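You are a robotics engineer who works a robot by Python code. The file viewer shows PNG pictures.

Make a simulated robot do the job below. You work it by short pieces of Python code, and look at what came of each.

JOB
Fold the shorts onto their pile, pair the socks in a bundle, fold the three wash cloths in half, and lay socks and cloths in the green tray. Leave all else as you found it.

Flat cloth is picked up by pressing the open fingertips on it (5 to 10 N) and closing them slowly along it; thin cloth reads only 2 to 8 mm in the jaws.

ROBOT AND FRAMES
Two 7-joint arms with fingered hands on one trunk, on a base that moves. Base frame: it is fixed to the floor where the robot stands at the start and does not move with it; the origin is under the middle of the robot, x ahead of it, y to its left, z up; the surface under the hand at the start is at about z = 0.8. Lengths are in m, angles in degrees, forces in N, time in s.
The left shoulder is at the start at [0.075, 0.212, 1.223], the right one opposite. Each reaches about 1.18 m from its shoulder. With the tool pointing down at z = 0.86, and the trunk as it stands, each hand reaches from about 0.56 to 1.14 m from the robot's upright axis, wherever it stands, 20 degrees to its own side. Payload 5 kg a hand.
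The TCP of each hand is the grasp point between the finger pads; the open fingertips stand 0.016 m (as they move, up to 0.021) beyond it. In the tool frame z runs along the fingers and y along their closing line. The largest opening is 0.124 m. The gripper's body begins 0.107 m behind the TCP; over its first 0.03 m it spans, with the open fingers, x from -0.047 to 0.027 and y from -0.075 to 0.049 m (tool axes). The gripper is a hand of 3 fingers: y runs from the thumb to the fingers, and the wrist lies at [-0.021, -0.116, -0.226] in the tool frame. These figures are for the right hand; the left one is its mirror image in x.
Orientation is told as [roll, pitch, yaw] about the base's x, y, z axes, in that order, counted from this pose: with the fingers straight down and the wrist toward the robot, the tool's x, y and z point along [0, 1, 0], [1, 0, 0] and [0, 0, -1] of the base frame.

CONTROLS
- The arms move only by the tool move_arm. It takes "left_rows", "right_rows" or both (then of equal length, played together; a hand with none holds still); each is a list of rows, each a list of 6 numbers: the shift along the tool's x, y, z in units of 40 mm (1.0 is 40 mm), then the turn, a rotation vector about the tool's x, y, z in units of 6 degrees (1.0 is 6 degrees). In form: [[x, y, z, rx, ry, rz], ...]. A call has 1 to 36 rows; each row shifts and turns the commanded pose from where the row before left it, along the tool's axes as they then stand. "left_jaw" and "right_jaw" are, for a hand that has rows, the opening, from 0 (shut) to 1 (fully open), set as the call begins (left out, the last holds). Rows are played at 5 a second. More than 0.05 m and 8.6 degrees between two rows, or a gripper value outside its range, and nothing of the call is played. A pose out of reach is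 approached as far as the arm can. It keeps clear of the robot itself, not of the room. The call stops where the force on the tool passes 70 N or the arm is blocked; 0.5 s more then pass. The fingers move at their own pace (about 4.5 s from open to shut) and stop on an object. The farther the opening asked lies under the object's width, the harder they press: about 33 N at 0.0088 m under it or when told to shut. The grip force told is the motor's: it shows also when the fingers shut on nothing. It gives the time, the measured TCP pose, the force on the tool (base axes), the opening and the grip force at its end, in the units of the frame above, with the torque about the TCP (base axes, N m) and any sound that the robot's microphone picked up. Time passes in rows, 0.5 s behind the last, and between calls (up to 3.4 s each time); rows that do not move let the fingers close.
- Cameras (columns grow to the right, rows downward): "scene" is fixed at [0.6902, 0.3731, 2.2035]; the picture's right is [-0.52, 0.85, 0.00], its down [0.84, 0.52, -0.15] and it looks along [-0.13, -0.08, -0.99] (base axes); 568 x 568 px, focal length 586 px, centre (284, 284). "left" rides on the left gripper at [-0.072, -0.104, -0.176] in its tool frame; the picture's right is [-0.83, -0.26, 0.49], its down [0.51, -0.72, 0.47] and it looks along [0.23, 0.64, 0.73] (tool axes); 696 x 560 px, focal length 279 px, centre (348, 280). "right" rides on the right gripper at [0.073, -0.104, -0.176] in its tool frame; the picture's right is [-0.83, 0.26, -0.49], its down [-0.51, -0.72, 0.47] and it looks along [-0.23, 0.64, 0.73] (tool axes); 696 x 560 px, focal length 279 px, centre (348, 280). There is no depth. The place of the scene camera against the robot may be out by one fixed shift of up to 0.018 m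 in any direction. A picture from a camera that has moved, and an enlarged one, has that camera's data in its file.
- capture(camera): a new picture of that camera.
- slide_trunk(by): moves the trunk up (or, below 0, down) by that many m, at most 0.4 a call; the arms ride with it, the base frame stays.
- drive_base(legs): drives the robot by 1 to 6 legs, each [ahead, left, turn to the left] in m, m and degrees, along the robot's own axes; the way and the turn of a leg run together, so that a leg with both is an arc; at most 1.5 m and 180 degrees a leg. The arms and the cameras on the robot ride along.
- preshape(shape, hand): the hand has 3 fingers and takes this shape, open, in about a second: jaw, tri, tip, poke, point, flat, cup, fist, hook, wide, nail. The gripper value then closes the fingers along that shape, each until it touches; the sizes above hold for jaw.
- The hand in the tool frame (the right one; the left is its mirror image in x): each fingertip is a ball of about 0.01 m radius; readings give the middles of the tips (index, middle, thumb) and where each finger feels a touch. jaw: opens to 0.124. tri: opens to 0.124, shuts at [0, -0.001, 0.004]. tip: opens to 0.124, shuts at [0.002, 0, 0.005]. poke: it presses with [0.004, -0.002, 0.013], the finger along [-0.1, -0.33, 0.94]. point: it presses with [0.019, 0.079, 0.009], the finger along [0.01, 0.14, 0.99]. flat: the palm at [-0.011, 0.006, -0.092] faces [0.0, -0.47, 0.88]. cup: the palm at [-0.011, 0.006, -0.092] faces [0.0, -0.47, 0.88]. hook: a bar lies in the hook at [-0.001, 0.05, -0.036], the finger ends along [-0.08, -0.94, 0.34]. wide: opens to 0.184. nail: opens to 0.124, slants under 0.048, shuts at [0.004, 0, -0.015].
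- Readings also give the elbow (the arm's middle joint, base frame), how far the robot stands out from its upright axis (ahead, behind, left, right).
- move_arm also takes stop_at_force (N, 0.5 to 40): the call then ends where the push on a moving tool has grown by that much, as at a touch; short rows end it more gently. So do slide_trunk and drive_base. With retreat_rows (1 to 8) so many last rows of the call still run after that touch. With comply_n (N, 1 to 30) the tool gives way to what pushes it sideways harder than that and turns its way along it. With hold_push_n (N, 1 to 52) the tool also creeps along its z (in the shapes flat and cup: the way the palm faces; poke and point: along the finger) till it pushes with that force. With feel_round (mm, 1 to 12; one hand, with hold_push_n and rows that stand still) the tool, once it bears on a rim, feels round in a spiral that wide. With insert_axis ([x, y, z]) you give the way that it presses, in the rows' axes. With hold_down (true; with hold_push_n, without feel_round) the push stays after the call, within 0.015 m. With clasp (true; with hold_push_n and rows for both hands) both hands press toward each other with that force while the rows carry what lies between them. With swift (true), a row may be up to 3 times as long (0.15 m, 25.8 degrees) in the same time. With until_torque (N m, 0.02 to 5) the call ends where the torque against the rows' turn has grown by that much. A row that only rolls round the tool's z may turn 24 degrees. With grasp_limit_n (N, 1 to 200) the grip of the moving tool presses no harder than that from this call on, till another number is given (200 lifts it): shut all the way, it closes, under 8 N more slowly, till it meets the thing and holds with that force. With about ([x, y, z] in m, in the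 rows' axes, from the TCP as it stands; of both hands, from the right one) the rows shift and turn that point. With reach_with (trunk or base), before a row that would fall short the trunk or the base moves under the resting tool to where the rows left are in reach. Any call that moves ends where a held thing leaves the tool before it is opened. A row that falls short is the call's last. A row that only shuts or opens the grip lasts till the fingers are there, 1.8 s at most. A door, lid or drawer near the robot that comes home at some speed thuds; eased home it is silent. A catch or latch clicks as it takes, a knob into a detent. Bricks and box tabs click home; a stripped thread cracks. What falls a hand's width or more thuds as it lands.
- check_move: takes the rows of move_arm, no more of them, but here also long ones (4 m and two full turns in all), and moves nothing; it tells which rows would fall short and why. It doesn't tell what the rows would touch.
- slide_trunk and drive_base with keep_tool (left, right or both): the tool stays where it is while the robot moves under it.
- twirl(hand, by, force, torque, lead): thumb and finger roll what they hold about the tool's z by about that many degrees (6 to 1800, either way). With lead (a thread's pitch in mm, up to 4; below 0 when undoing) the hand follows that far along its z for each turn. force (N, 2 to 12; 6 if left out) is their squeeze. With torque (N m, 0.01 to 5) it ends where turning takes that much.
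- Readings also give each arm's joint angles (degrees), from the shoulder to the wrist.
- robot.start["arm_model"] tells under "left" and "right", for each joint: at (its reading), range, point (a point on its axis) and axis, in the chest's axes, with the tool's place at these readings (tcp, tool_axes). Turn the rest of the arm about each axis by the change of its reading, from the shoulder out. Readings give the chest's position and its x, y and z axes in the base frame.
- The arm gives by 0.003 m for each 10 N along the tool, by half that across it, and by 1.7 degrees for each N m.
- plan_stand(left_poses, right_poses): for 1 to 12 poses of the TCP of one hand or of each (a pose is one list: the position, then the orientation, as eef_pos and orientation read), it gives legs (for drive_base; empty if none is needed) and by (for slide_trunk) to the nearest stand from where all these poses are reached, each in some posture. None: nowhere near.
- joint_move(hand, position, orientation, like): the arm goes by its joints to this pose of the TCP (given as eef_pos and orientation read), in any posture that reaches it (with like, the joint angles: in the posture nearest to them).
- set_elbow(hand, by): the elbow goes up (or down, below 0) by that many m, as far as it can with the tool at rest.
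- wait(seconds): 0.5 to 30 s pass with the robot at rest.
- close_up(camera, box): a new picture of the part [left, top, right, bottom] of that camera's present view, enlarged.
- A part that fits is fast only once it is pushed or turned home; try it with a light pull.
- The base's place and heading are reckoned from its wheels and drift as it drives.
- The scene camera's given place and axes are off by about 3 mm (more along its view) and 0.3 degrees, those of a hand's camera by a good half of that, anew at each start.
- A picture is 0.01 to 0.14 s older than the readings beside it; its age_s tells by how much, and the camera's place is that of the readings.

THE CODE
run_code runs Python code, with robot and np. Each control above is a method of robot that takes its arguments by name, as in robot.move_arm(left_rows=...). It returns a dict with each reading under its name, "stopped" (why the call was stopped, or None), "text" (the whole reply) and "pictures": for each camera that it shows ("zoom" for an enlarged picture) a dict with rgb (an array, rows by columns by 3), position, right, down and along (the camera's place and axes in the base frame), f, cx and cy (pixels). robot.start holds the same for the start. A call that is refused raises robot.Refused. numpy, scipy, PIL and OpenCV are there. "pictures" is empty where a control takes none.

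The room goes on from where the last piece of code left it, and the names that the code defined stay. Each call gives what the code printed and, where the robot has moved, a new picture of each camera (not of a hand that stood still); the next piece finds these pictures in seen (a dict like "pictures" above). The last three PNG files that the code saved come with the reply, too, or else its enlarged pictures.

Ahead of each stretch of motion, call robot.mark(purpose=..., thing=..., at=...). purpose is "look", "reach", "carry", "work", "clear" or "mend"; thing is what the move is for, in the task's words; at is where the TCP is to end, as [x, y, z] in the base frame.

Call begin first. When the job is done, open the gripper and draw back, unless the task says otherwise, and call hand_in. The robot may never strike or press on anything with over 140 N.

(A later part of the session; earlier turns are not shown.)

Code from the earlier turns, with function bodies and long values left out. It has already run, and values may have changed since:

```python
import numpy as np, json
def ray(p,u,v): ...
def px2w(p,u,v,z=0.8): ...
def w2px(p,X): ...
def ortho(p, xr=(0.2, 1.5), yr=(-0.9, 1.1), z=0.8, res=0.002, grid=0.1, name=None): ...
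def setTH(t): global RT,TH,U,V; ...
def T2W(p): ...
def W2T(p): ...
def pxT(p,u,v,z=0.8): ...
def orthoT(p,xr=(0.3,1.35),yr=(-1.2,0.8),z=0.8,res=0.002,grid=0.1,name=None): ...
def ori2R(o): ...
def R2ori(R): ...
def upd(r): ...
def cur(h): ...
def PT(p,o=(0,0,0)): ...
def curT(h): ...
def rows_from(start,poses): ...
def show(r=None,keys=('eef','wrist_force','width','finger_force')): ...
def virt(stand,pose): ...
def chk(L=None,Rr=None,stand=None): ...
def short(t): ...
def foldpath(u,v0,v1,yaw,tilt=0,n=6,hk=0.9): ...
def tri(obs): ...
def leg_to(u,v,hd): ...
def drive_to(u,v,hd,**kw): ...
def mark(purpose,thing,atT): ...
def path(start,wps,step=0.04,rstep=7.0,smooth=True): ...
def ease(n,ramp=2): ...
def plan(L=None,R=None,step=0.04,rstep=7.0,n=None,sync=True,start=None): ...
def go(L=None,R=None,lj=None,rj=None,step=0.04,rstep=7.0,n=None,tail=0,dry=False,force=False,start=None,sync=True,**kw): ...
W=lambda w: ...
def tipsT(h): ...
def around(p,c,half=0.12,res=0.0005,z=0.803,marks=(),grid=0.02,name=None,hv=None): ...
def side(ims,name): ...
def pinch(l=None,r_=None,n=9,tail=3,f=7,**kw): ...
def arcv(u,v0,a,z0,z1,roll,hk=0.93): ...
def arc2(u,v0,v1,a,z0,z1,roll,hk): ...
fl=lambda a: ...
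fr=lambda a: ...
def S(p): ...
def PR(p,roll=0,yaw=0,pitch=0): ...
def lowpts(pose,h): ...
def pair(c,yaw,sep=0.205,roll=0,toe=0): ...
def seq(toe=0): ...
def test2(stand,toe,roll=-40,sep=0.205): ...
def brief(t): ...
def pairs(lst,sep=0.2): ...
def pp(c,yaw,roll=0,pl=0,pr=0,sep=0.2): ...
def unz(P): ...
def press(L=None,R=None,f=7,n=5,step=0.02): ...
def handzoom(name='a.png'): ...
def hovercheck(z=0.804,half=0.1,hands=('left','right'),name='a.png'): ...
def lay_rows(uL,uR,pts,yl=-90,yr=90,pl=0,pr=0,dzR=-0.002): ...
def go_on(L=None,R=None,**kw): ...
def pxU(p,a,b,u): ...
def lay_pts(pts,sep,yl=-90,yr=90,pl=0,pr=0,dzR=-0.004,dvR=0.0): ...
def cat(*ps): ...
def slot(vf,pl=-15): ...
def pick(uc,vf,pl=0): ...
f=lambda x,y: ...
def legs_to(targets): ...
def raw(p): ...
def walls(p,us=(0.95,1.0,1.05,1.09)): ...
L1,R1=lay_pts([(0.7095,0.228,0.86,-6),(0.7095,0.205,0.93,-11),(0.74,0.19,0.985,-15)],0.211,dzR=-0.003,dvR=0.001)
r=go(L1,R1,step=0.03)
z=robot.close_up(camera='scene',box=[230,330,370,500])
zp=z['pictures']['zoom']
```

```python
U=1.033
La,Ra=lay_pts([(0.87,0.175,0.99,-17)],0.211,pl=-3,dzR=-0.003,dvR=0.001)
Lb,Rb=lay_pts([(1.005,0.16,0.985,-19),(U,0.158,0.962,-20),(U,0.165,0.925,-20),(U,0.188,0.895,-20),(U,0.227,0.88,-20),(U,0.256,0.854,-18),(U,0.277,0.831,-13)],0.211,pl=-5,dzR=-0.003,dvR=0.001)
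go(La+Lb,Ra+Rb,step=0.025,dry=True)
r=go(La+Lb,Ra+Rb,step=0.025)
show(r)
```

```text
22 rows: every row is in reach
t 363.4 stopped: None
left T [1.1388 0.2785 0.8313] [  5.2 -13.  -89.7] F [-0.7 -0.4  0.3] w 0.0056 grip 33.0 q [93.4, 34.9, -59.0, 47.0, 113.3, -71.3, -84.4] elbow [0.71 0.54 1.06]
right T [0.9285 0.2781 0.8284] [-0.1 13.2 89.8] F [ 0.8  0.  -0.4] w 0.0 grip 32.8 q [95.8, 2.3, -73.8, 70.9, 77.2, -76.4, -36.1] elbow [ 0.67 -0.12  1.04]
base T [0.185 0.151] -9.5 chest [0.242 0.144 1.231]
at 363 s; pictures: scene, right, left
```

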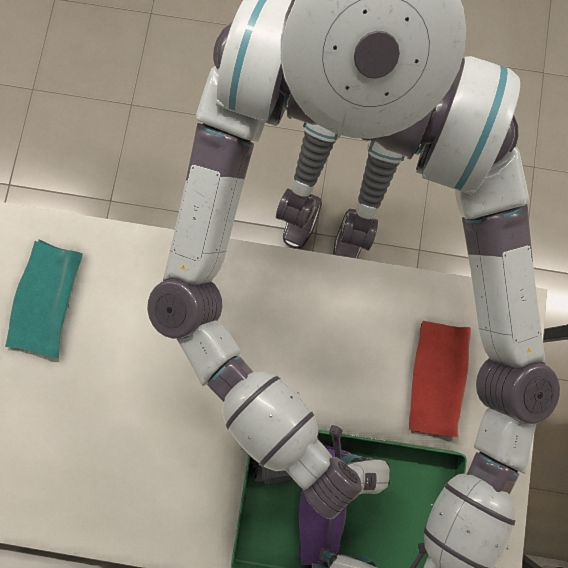

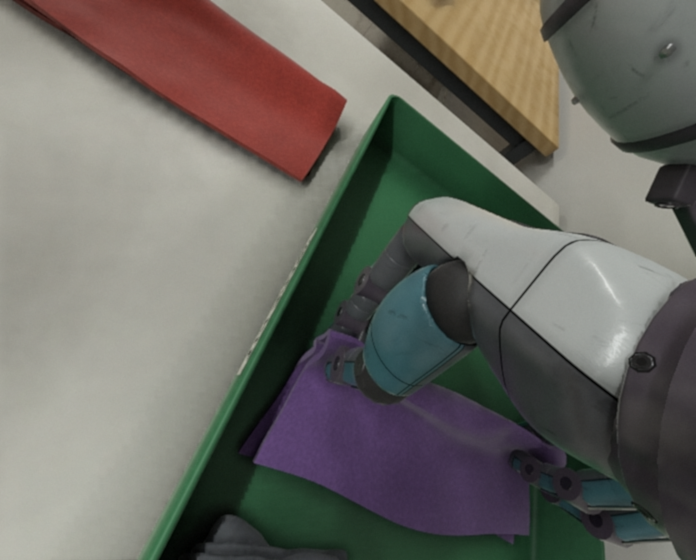

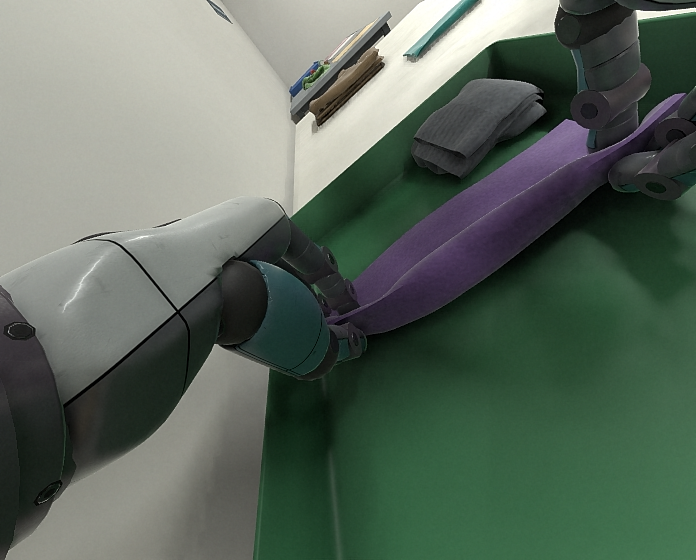

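```python
for px in [(240,452),(255,461),(420,533),(528,535)]:
    print(px,pxT(seen['right'],*px,0.807))
z=robot.close_up(camera='scene',box=[0,230,140,370]); zp=z['pictures']['zoom']
orthoT(S(zp),xr=(0.5,0.9),yr=(-0.65,-0.35),z=0.805,res=0.0006,grid=0.02,name='b.png')
print([j['range'] for j in robot.start['arm_model']['left']['joints']] if 'joints' in robot.start['arm_model']['left'] else robot.start['arm_model']['left'])
```

```text
(240, 452) [0.8959716  0.18470143 0.807     ]
(255, 461) [0.90745861 0.1831675  0.807     ]
(420, 533) [1.04807796 0.17886076 0.807     ]
(528, 535) [1.16614661 0.20581503 0.807     ]
{'at': [13.97, 52.95, 39.03, 122.5, 61.55, -87.52, 6.41], 'range': [[-66.0, 170.0], [-23.0, 147.0], [-147.0, 147.0], [2.0, 144.0], [-164.0, 164.0], [-115.0, 115.0], [-172.0, 172.0]], 'point': [[0.02, 0.1279, 0.0], [0.02, 0.2117, 0.0], [0.0409, 0.3263, -0.0839], [0.1123, 0.6072, -0.2555], [0.1932, 0.6233, -0.1353], [0.33, 0.5907, 0.1301], [0.3799, 0.5907, 0.107]], 'axis': [[0.0, -1.0, 0.0], [0.9704, 0.0, 0.2414], [-0.1454, -0.7981, 0.5847], [0.7608, -0.468, -0.4496], [-0.4553, 0.1087, -0.8837], [-0.0442, -0.9941, -0.0995], [-0.9081, -0.0015, 0.4187]], 'slides': [False, False, False, False, False, False, False], 'tcp': [0.5387, 0.5696, -0.0138], 'tool_axes': [[-0.0026, 1.0, -0.0019], [0.8809, 0.0031, 0.4732], [0.4733, -0.0004, -0.8809]]}
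at 364 s; pictures: b.png
```

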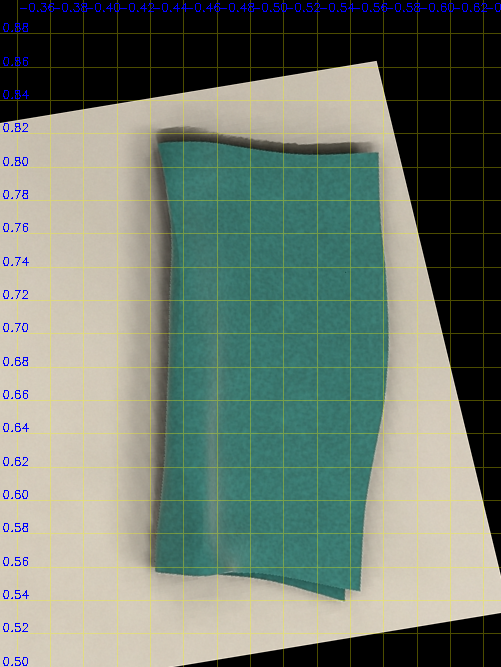

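```python
mark('clear','purple wash cloth',(1.12,0.29,0.935))
L,R=lay_pts([(U,0.295,0.831,-13)],0.211,pl=-5,dzR=-0.003,dvR=0.001)
r=go_on(L,R,lj=W(0.046),rj=W(0.046),n=7,tail=2)
show(r)
L,R=lay_pts([(U,0.312,0.845,-11),(U,0.318,0.88,-8),(U-0.005,0.305,0.935,-5)],0.211,pl=-4,dzR=-0.003,dvR=0.001)
r=go_on(L,R,step=0.025)
show(r)
```

```text
t 365.4 stopped: None
left T [1.139  0.2941 0.8312] [  5.2 -13.  -90.2] F [-0.2 -0.1  0.1] w 0.0478 grip 0.1 q [93.3, 35.4, -58.3, 45.8, 113.4, -72.9, -86.0] elbow [0.71 0.54 1.06]
right T [0.927  0.2951 0.8286] [-0.1 13.  90.2] F [-0.1  0.1  0. ] w 0.0454 grip 0.0 q [95.8, 0.6, -73.8, 69.6, 76.9, -76.2, -36.1] elbow [ 0.67 -0.11  1.05]
base T [0.185 0.151] -9.5 chest [0.242 0.144 1.231]
>> left_mean force: [-0.12, -0.01, -0.01]
>> right_mean force: [-0.09, 0.16, 0.03]
t 367.2 stopped: None
left T [1.1331 0.3047 0.9353] [  3.7  -4.8 -89.8] F [-0.1 -0.1  0. ] w 0.0478 grip 0.0 q [101.8, 38.8, -62.7, 53.7, 108.1, -77.8, -73.2] elbow [0.71 0.56 1.12]
right T [0.9228 0.3061 0.9313] [-0.1  5.  90.1] F [-0.1  0.1  0. ] w 0.0454 grip 0.1 q [99.1, 2.8, -68.1, 75.4, 82.7, -77.0, -33.6] elbow [ 0.68 -0.13  1.07]
base T [0.185 0.151] -9.5 chest [0.242 0.144 1.231]
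at 367 s; pictures: scene, right, left
```

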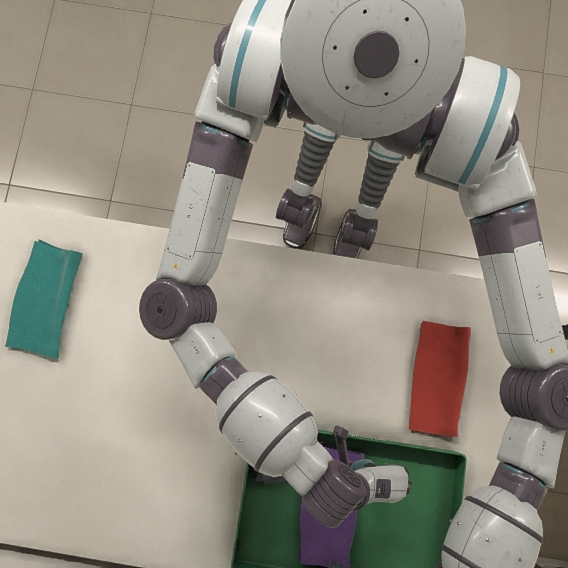

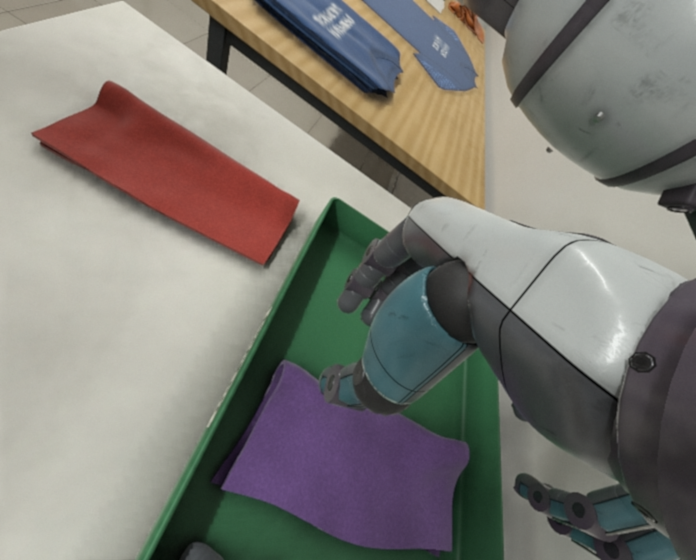

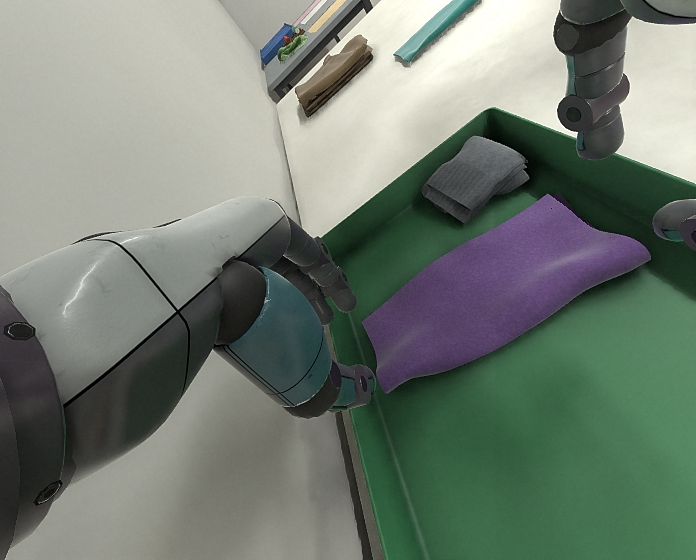

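```python
L,R=lay_pts([(0.96,0.20,0.95,-4),(0.72,-0.35,0.93,-4),(0.692,-0.452,0.868,-4)],0.212,dzR=0)
go(L,R,step=0.045,dry=True)
Lf,Rf=lay_pts([(0.692,-0.452,0.818,-4),(0.692,-0.432,0.818,-4),(0.692,-0.45,0.93,-10),(0.74,-0.35,0.985,-15),(0.98,0.2,0.99,-20),(U,0.23,0.96,-20),(U,0.26,0.9,-20),(U,0.35,0.831,-13),(U,0.39,0.88,-8)],0.212,dzR=0)
print(short(chk(L+Lf,R+Rf)))
```

```text
21 rows: every row is in reach
every row is in reach
at 367 s; pictures: scene
```

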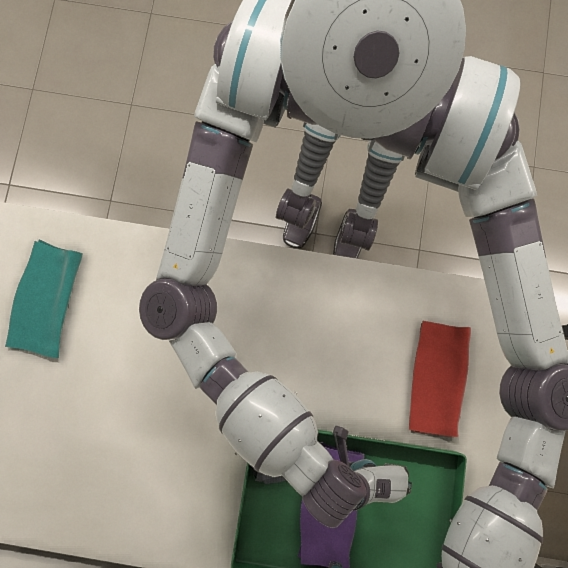

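```python
mark('reach','teal wash cloth',(0.798,-0.452,0.82))
r=go(L,R,step=0.045)
show(r)
hovercheck()
```

```text
t 372.0 stopped: None
left T [ 0.7959 -0.45    0.8681] [  0.   -3.9 -90.3] F [ 0.1 -0.1  0. ] w 0.0478 grip 0.1 q [104.0, -17.6, -85.6, 51.3, 84.6, -48.3, -16.8] elbow [0.69 0.1  1.11]
right T [ 0.5848 -0.4513  0.8674] [ 0.   3.8 90. ] F [-0.1  0.   0.3] w 0.0454 grip 0.1 q [67.4, 90.9, -54.0, 103.4, 121.4, -75.4, -95.2] elbow [ 0.18 -0.54  1.22]
base T [0.184 0.151] -9.5 chest [0.243 0.144 1.23 ]
at 372 s; pictures: scene, right, left, a.png
```

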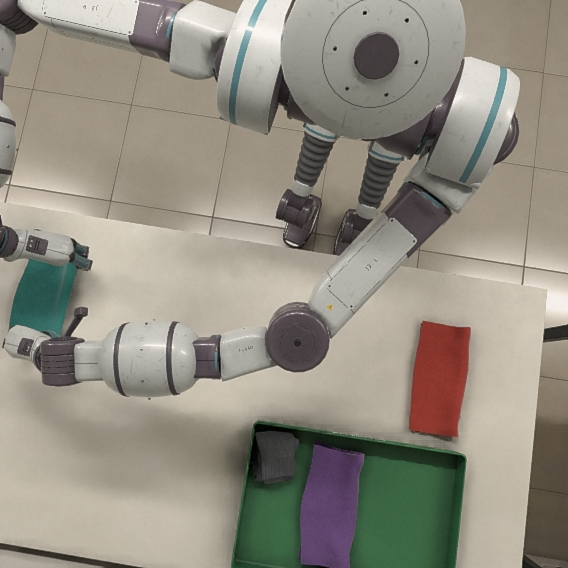

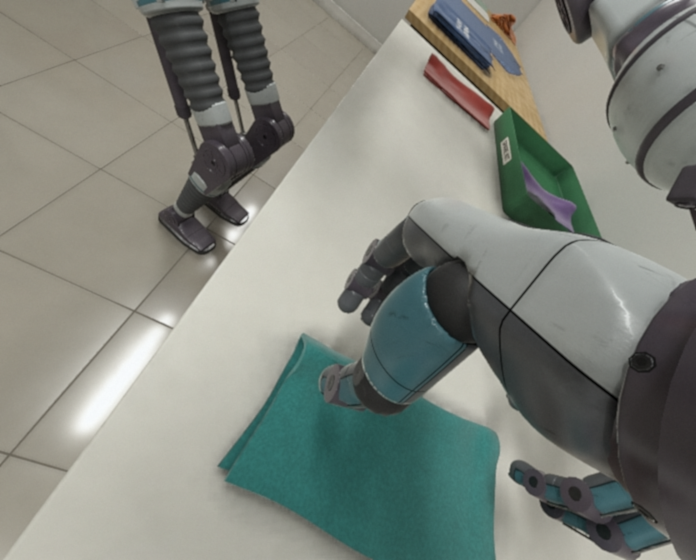

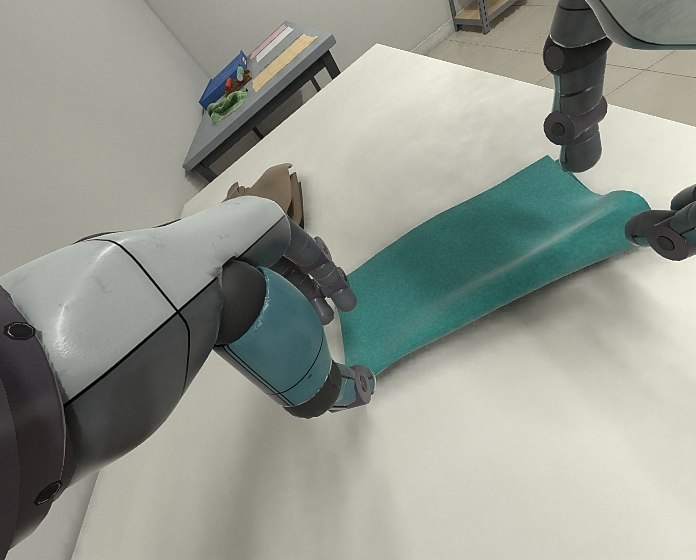

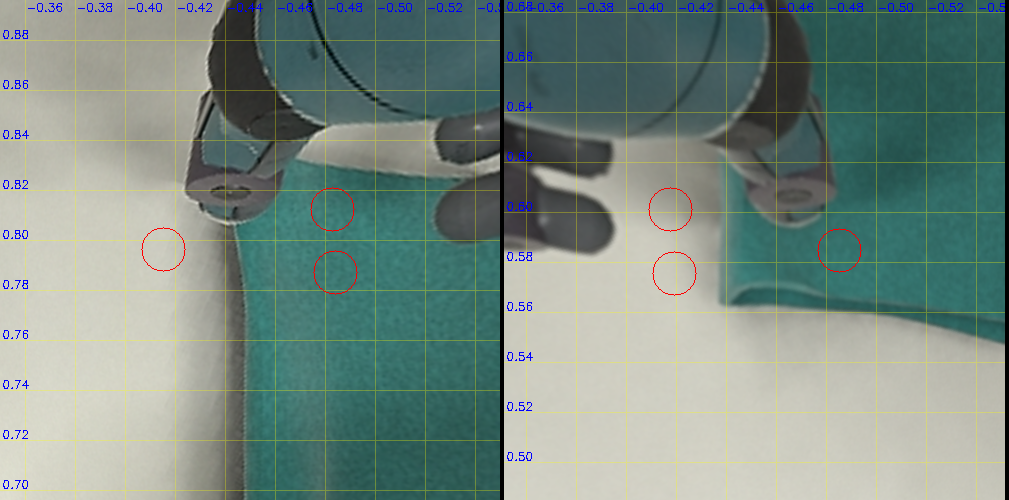

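```python
mark('reach','teal wash cloth',(0.799,-0.464,0.82))
r=press([PR((0.798,-0.463,0.845),-4,-90),PR((0.799,-0.4645,0.825),-4,-90)],[PR((0.585,-0.461,0.843),-4,90),PR((0.5855,-0.4615,0.822),-4,90)],n=5)
show(r)
r=pinch(-0.02,0.02,n=8,tail=3)
show(r)
```

```text
t 374.9 stopped: None
left T [ 0.7981 -0.465   0.8186] [ -0.1  -4.5 -89.8] F [ 0.8 -0.2  7.3] w 0.046 grip 0.0 q [99.8, -21.4, -85.0, 43.1, 84.1, -45.9, -22.5] elbow [0.67 0.08 1.08]
right T [ 0.5848 -0.4616  0.8171] [ 0.   3.9 90. ] F [0.2 0.7 4.6] w 0.0462 grip 0.0 q [64.5, 88.5, -55.6, 99.9, 120.2, -72.6, -98.8] elbow [ 0.19 -0.55  1.2 ]
base T [0.185 0.151] -9.5 chest [0.242 0.145 1.23 ]
>> left_mean force: [0.54, -0.04, 3.03]
>> left_touch: [-, -, [-0.0048, -0.0378, 0.016]]
>> right_mean force: [0.06, 0.17, 3.47]
>> right_touch: [[0.0139, 0.0339, 0.0162], -, -]
t 377.6 stopped: None
left T [ 0.7972 -0.4464  0.8183] [  0.   -4.7 -90. ] F [-2.2 -1.2  7.5] w 0.006 grip 33.1 q [99.6, -17.6, -85.5, 49.2, 82.4, -45.8, -19.5] elbow [0.68 0.11 1.08]
right T [ 0.5853 -0.4421  0.8162] [-0.2  4.4 90. ] F [ 2.6 -1.4  7. ] w 0.0024 grip 33.1 q [64.1, 88.5, -55.4, 102.8, 118.8, -70.8, -96.2] elbow [ 0.19 -0.55  1.2 ]
base T [0.185 0.151] -9.5 chest [0.241 0.145 1.23 ]
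>> left_mean force: [-1.04, -1.99, 7.68]
>> right_mean force: [1.56, -1.27, 7.21]
at 378 s; pictures: scene, right, left
```

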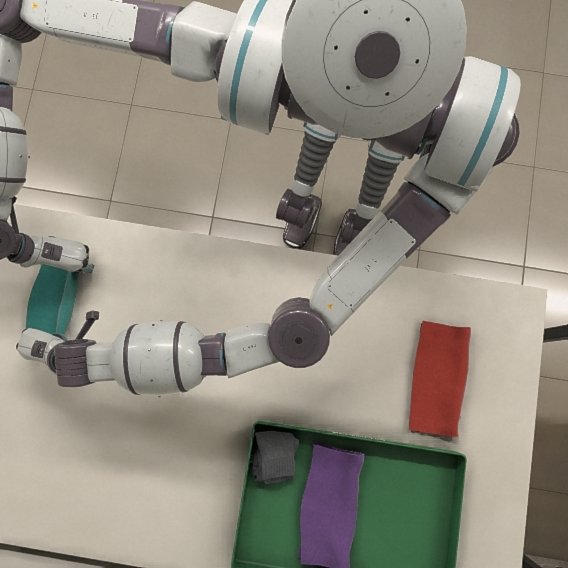

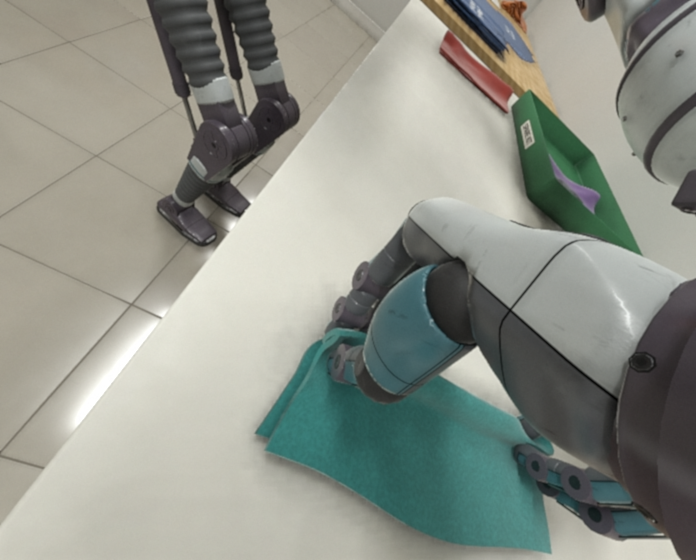

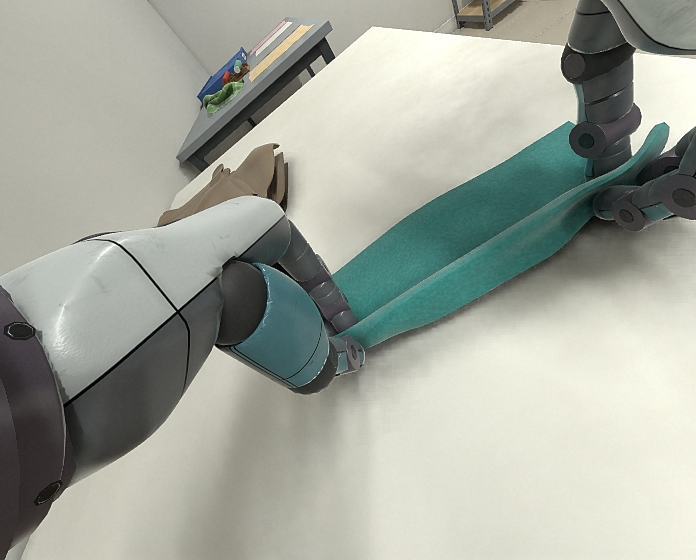

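```python
zp=robot.close_up(camera='scene',box=[222,308,482,568])['pictures']['zoom']
orthoT(S(zp),xr=(0.55,1.22),yr=(0.0,0.6),z=0.806,res=0.0008,grid=0.05,name='b.png')
print(walls(S(seen['scene'])))
mark('carry','teal wash cloth',(1.138,0.355,0.833))
L1,R1=lay_pts([(0.6915,-0.447,0.86,-6),(0.695,-0.445,0.93,-11),(0.725,-0.37,0.98,-15)],0.211,dzR=-0.003,dvR=0.003)
r=go(L1,R1,step=0.03)
show(r)
```

```text
[(0.95, np.float64(0.038), np.float64(0.5165)), (1.0, np.float64(0.04), np.float64(0.5175)), (1.05, np.float64(0.04), np.float64(0.518)), (1.09, np.float64(0.0395), np.float64(0.5185))]
t 380.1 stopped: None
left T [ 0.8311 -0.3708  0.9772] [  0.2 -14.3 -89.9] F [-0.  -0.1 -0.1] w 0.003 grip 33.4 q [110.6, -1.1, -85.3, 71.9, 90.1, -41.4, -12.2] elbow [0.75 0.23 1.16]
right T [ 0.6201 -0.3677  0.9749] [ 0.2 14.7 90.1] F [ 0.1  0.3 -0.3] w 0.0 grip 33.4 q [75.4, 84.4, -43.9, 116.3, 108.8, -86.5, -69.0] elbow [ 0.22 -0.55  1.19]
base T [0.184 0.151] -9.5 chest [0.242 0.144 1.23 ]
at 380 s; pictures: scene, right, left, b.png
```

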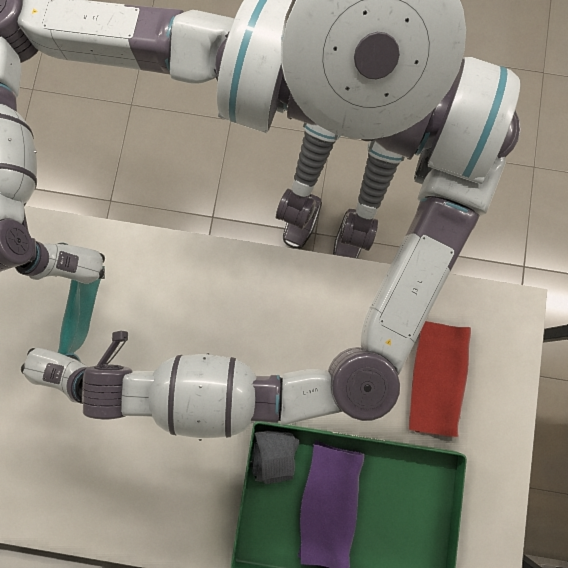

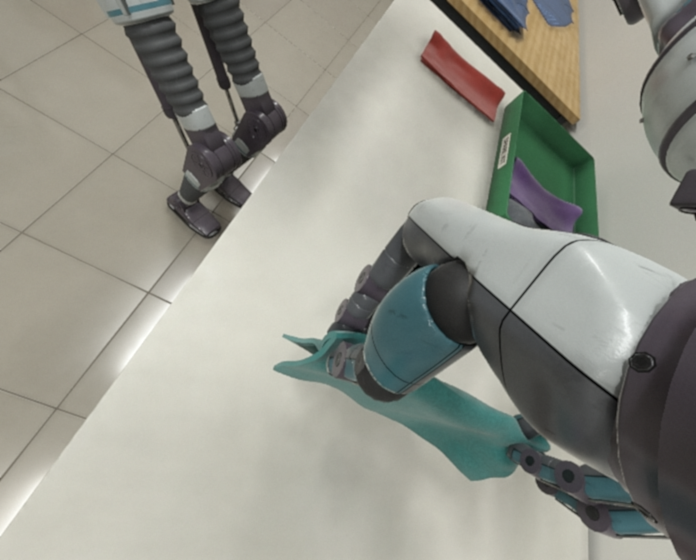

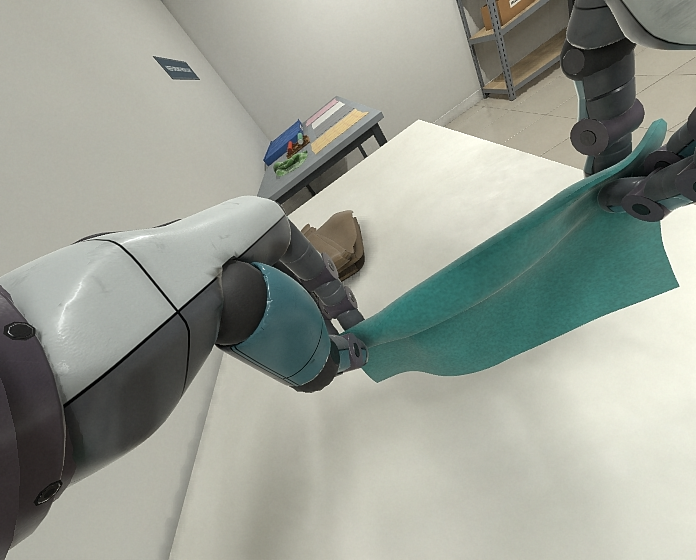

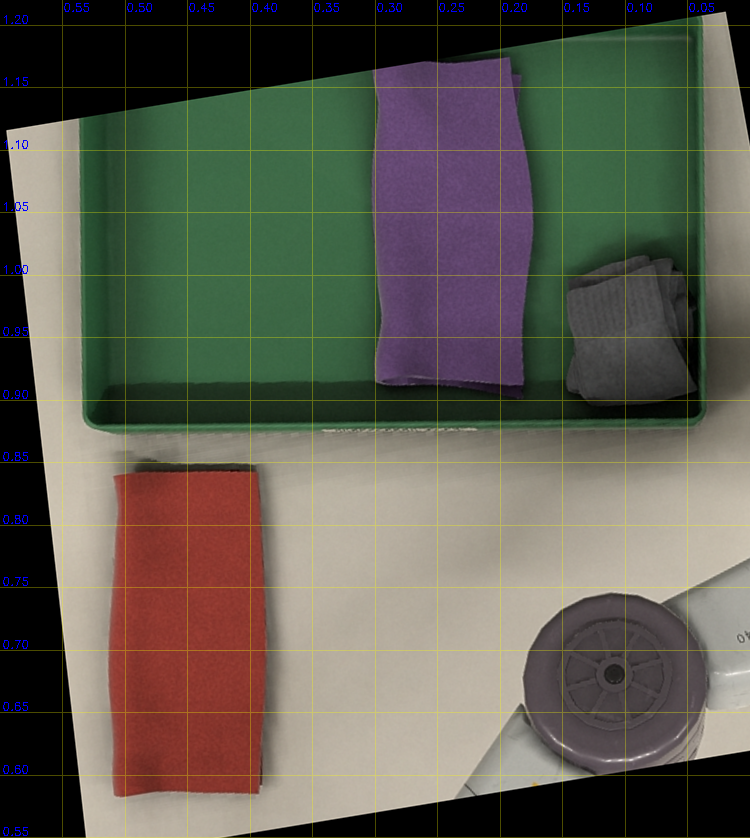

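```python
print(tri([(seen['right'],283,336),(seen['left'],679,287)]))
print(tri([(seen['right'],472,481),(seen['left'],377,382)]))
print(pxU(seen['right'],274,369,0.595), pxU(seen['left'],377,382,0.855),pxU(seen['left'],450,376,0.79),pxU(seen['left'],560,337,0.69))
handzoom()
```

```text
(array([ 0.59245594, -0.36719079,  0.85083911]), [array([0.4, 1.5]), array([3.2, 0.1])])
(array([ 0.86892606, -0.41235562,  0.86463855]), [array([-6.2, -8.1]), array([-7.7, -4.3])])
[ 0.595 -0.403  0.879] [ 0.855 -0.393  0.88 ] [ 0.79  -0.391  0.835] [ 0.69  -0.363  0.866]
at 381 s; pictures: a.png
```

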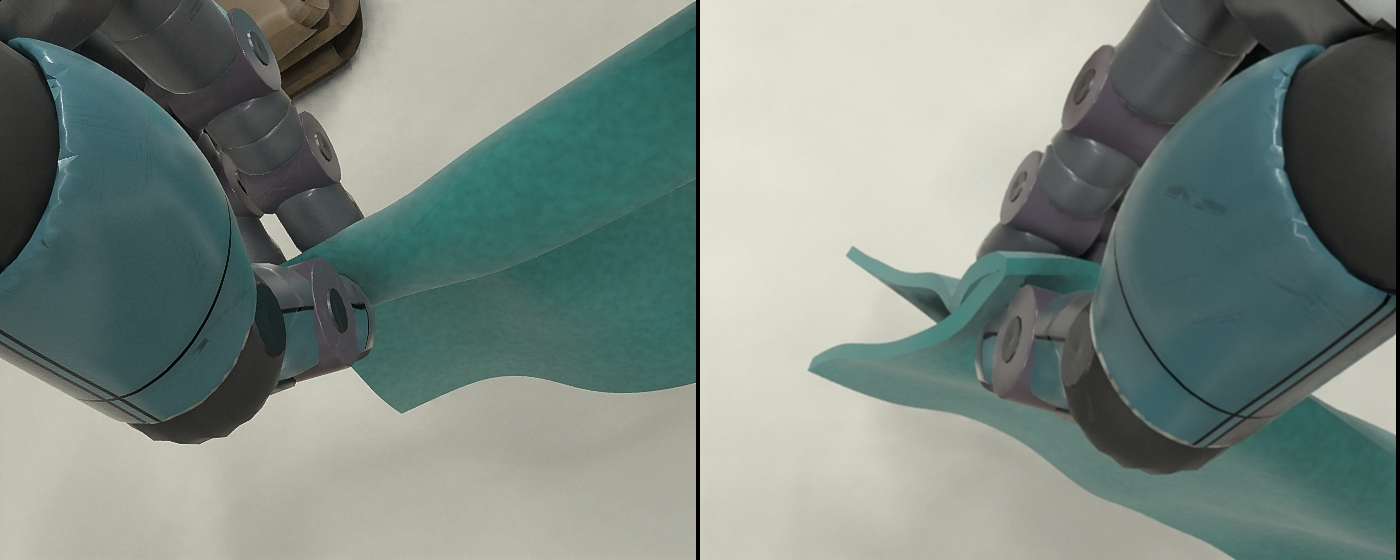

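```python
print(tri([(seen['right'],274,369),(seen['left'],679,287)]))
za=robot.close_up(camera='left',box=[330,90,696,400])['pictures']['zoom']
zb=robot.close_up(camera='right',box=[260,290,580,520])['pictures']['zoom']
zc=robot.close_up(camera='scene',box=[20,260,130,370])['pictures']['zoom']
```

```text
(array([ 0.59287517, -0.38841671,  0.83528547]), [array([ -2.1, -13.2]), array([-25.2,  -3.2])])
at 381 s; pictures: 638_zoom.png, 639_zoom.png, 640_zoom.png
```

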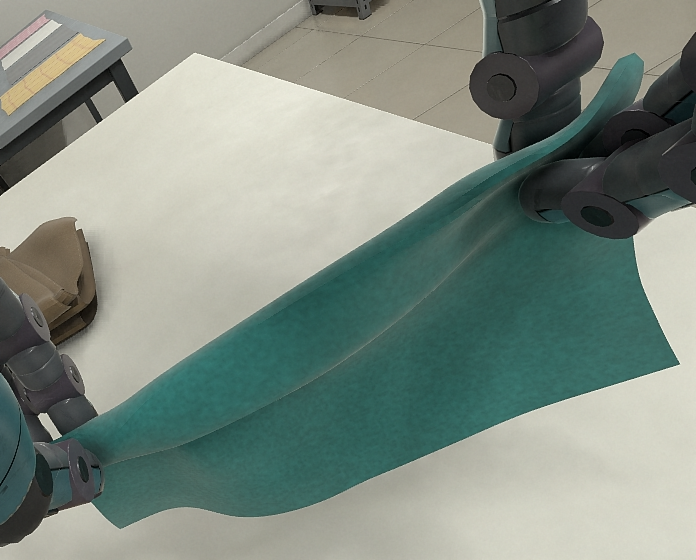

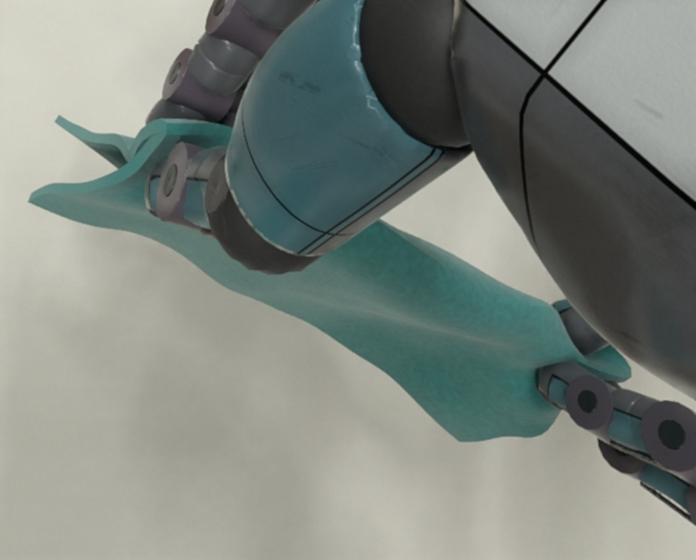

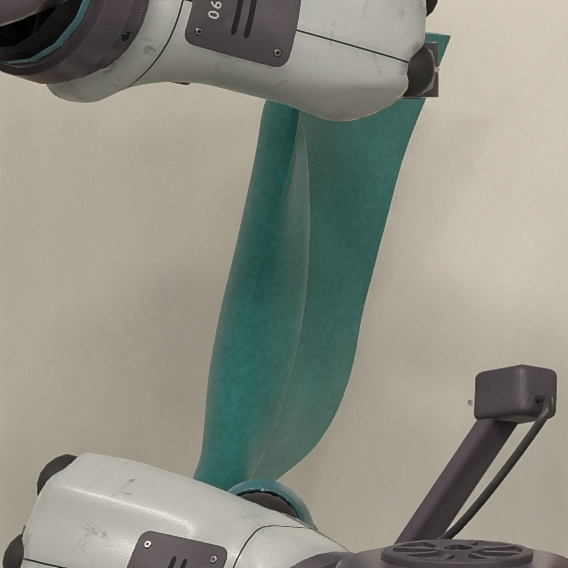

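```python
print('lower near',tri([(zb,57,118),(za,679,364),(S(zc),450,35)]))
print('lower near hands only',tri([(zb,57,118),(za,679,364)]))
print('hump near',tri([(zb,160,122),(za,638,55)]))
for u in (0.845,0.855,0.865): print('upper far',pxU(zb,460,441,u),'lower far',pxU(za,121,528,u))
def pxV(p,a,b,v):
    o,d=ray(p,a,b); o=W2T(o); d=W2T(d); return np.round(o+d*(v-o[1])/d[1],3)
print(W2T(zb['position']),W2T(za['position']))
for px in [(28,201),(130,226),(220,285),(320,328),(400,382),(460,441),(540,435)]:
    print(px,[pxT(zb,*px,z).round(3) for z in (0.86,0.88,0.90)])
```

```text
lower near (array([ 0.59057117, -0.36130126,  0.85161896]), [array([-3.4,  3. ]), array([12.4, -3.6]), array([0.2, 9.2])])
lower near hands only (array([ 0.59288457, -0.36067674,  0.85138752]), [array([1. , 4.1]), array([7.9, 0.3])])
hump near (array([ 0.60218628, -0.37766612,  0.997114  ]), [array([ 3.3, 10.3]), array([16. , -3.8])])
upper far [ 0.845 -0.417  0.896] lower far [ 0.845 -0.376  0.903]
upper far [ 0.855 -0.416  0.887] lower far [ 0.855 -0.393  0.878]
upper far [ 0.865 -0.416  0.877] lower far [ 0.865 -0.41   0.853]
[ 0.54834707 -0.42405756  1.1705    ] [ 0.75798839 -0.22673193  1.1219    ]
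(28, 201) [array([ 0.597, -0.402,  0.86 ]), array([ 0.594, -0.403,  0.88 ]), array([ 0.59 , -0.405,  0.9  ])]
(130, 226) [array([ 0.649, -0.391,  0.86 ]), array([ 0.642, -0.393,  0.88 ]), array([ 0.636, -0.396,  0.9  ])]
(220, 285) [array([ 0.707, -0.398,  0.86 ]), array([ 0.697, -0.399,  0.88 ]), array([ 0.687, -0.401,  0.9  ])]
(320, 328) [array([ 0.773, -0.395,  0.86 ]), array([ 0.758, -0.396,  0.88 ]), array([ 0.744, -0.398,  0.9  ])]
(400, 382) [array([ 0.833, -0.401,  0.86 ]), array([ 0.815, -0.403,  0.88 ]), array([ 0.797, -0.404,  0.9  ])]
(460, 441) [array([ 0.884, -0.416,  0.86 ]), array([ 0.862, -0.416,  0.88 ]), array([ 0.841, -0.417,  0.9  ])]
(540, 435) [array([ 0.946, -0.393,  0.86 ]), array([ 0.92 , -0.395,  0.88 ]), array([ 0.894, -0.397,  0.9  ])]
at 381 s; pictures: none, as the robot has not moved
```

```python
poly=np.array([(450,35),(425,100),(400,170),(378,260),(358,340),(345,395),(320,445),(280,478),(240,520)],float)
def dpoly(q,poly):
    best=1e9
    for a,b in zip(poly[:-1],poly[1:]):
        t=np.clip((q-a)@(b-a)/((b-a)@(b-a)),0,1); best=min(best,np.linalg.norm(a+t*(b-a)-q))
    return best
for px in [(679,364),(600,386),(530,407),(450,443),(380,475),(310,505),(255,517),(190,508),(121,528)]:
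    o,d=ray(za,*px); d=d/np.linalg.norm(d)
    ts=np.arange(0.2,0.42,0.001); e=[dpoly(np.array(w2px(S(zc),o+t*d)),poly) for t in ts]
    i=int(np.argmin(e)); print(px,W2T(o+ts[i]*d).round(3),round(e[i],1))
La,Ra=lay_pts([(0.80,-0.15,1.02,-18)],0.211,pl=-2,dzR=-0.003,dvR=0.003)
Lb,Rb=lay_pts([(0.93,0.10,1.03,-20),(1.015,0.19,1.025,-22),(U-0.002,0.205,0.99,-22),(U-0.002,0.225,0.948,-22),(U-0.002,0.255,0.926,-22),(U-0.002,0.295,0.922,-22)],0.211,pl=-5,dzR=-0.003,dvR=0.003)
go(La+Lb,Ra+Rb,step=0.032,dry=True)
```

```text
(679, 364) [ 0.591 -0.365  0.846] 0.1
(600, 386) [ 0.621 -0.368  0.851] 0.1
(530, 407) [ 0.649 -0.37   0.855] 0.0
(450, 443) [ 0.685 -0.373  0.85 ] 0.1
(380, 475) [ 0.72  -0.376  0.844] 0.1
(310, 505) [ 0.758 -0.38   0.839] 0.0
(255, 517) [ 0.793 -0.416  0.788] 0.0
(190, 508) [ 0.821 -0.408  0.842] 14.7
(121, 528) [ 0.834 -0.356  0.932] 74.1
28 rows: every row is in reach
at 381 s; pictures: scene
```

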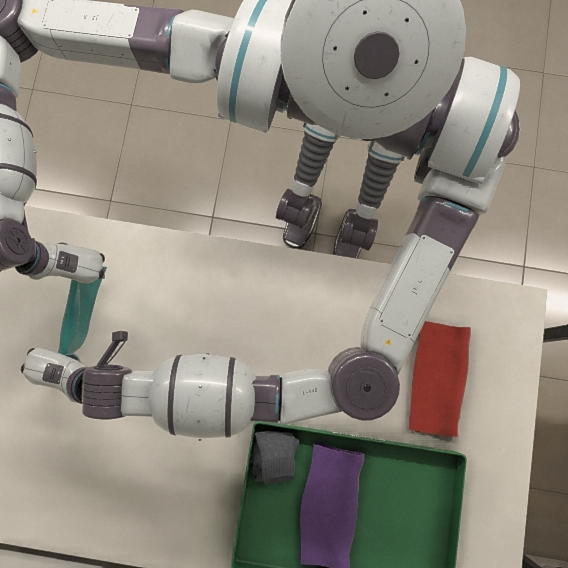

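```python
r=go(La+Lb,Ra+Rb,step=0.032)
show(r)
```

```text
t 387.1 stopped: None
left T [1.1374 0.2944 0.9177] [  4.6 -22.2 -90.1] F [-0.9 -0.3  0.2] w 0.0028 grip 33.5 q [97.7, 39.2, -61.5, 48.4, 126.1, -74.1, -85.1] elbow [0.7  0.56 1.1 ]
right T [0.927  0.2969 0.9177] [ 0.1 22.1 90. ] F [ 0.3 -0.  -0.4] w 0.0 grip 33.2 q [105.8, -2.8, -77.0, 68.4, 80.6, -84.8, -30.5] elbow [ 0.69 -0.09  1.12]
base T [0.184 0.151] -9.5 chest [0.242 0.144 1.23 ]
at 387 s; pictures: scene, right, left
```

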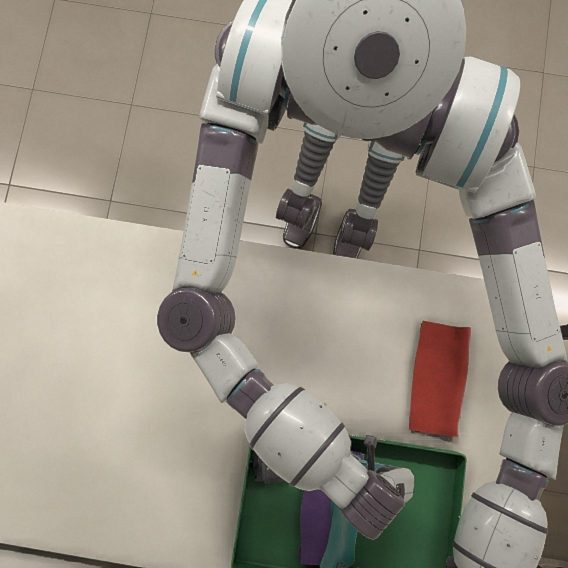

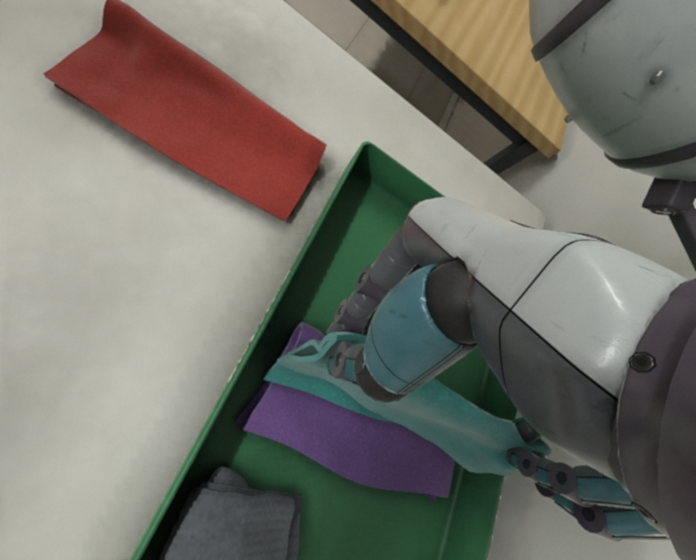

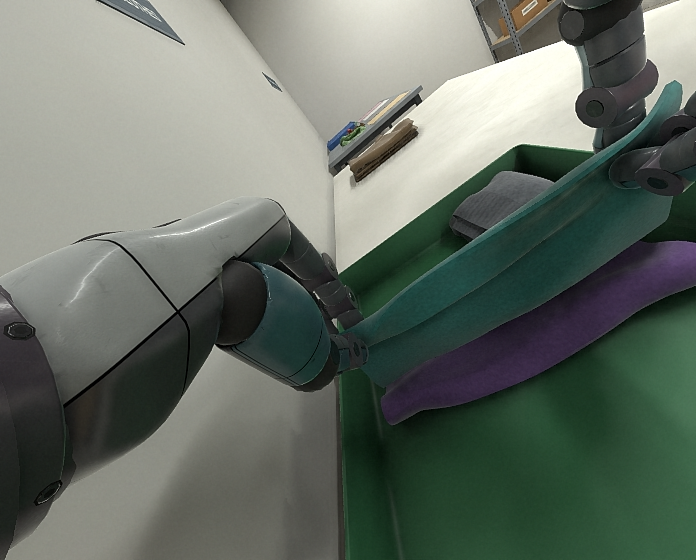

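```python
zb=robot.close_up(camera='right',box=[230,290,560,530])['pictures']['zoom']
za=robot.close_up(camera='left',box=[330,70,696,440])['pictures']['zoom']
zc=robot.close_up(camera='scene',box=[285,468,385,568])['pictures']['zoom']
```

```text
at 388 s; pictures: 646_zoom.png, 647_zoom.png, 648_zoom.png
```

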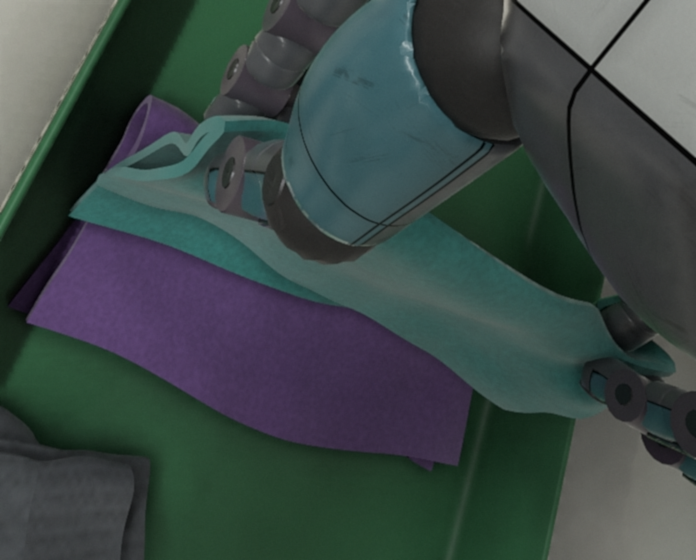

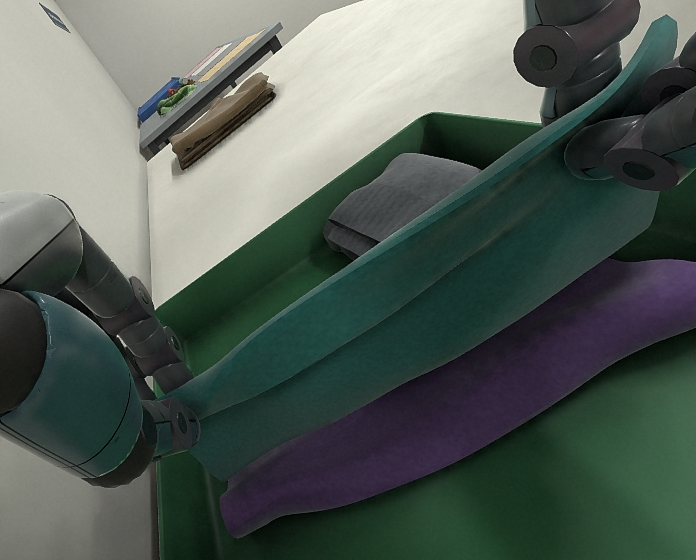

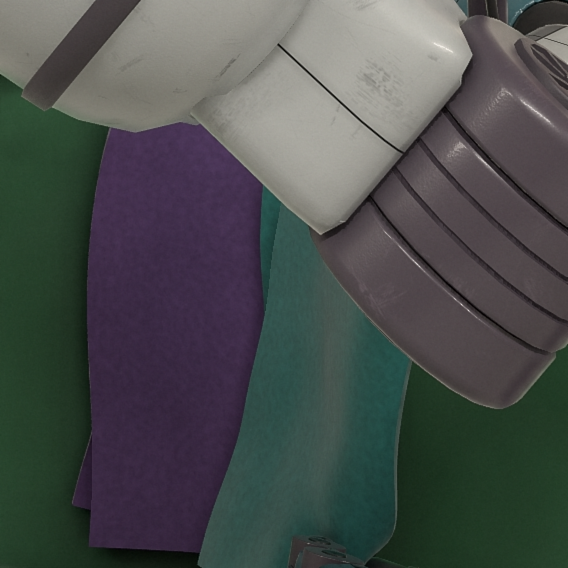

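```python
for nm,px,zs in [('low near',(70,215),(0.815,0.82)),('low mid',(240,275),(0.815,)),('low mid2',(330,303),(0.815,)),('up near',(98,180),(0.83,0.84,0.85)),('up mid',(225,230),(0.83,0.84)),('up far',(500,408),(0.83,0.84)),('purple open near',(27,322),(0.81,)),('purple fold near',(150,98),(0.82,))]:
    print(nm,[pxT(zb,*px,z).round(3) for z in zs])
print(tri([(zb,500,408),(S(zc),198,563)]))
print(tri([(zb,330,303),(S(zc),266,310)]))
```

```text
low near [array([0.899, 0.237, 0.815]), array([0.899, 0.237, 0.82 ])]
low mid [array([0.992, 0.245, 0.815])]
low mid2 [array([1.047, 0.252, 0.815])]
up near [array([0.901, 0.257, 0.83 ]), array([0.899, 0.257, 0.84 ]), array([0.898, 0.257, 0.85 ])]
up mid [array([0.968, 0.262, 0.83 ]), array([0.964, 0.262, 0.84 ])]
up far [array([1.161, 0.243, 0.83 ]), array([1.151, 0.243, 0.84 ])]
purple open near [array([0.906, 0.188, 0.81 ])]
purple fold near [array([0.906, 0.302, 0.82 ])]
(array([1.17066564, 0.23829477, 0.81953527]), [array([-3.7,  5.5]), array([8.8, 4.4])])
(array([1.08507118, 0.25165648, 0.75631489]), [array([ 2.9, -2.8]), array([-5.3, -3.7])])
at 388 s; pictures: none, as the robot has not moved
```

```python
L=[PR((1.1365,0.293,0.906),-23,-90,-5)]
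R=[PR((0.9265,0.281,0.901),-26,90,0)]
r=go(L,R,n=4)
show(r)
zb=robot.close_up(camera='right',box=[230,290,560,530])['pictures']['zoom']
```

```text
t 389.2 stopped: None
left T [1.1373 0.2932 0.9068] [  5.1 -23.  -89.9] F [-1.1 -0.2  0.3] w 0.0028 grip 33.1 q [96.6, 39.2, -60.9, 48.6, 126.7, -73.1, -86.2] elbow [0.7  0.57 1.09]
right T [0.9267 0.2817 0.9015] [-0.1 25.9 90.1] F [ 0.8  0.3 -0.1] w 0.0 grip 32.8 q [110.4, -2.0, -85.9, 68.3, 86.1, -81.3, -29.8] elbow [ 0.7  -0.09  1.15]
base T [0.185 0.151] -9.5 chest [0.243 0.144 1.229]
at 389 s; pictures: scene, right, left, 651_zoom.png
```

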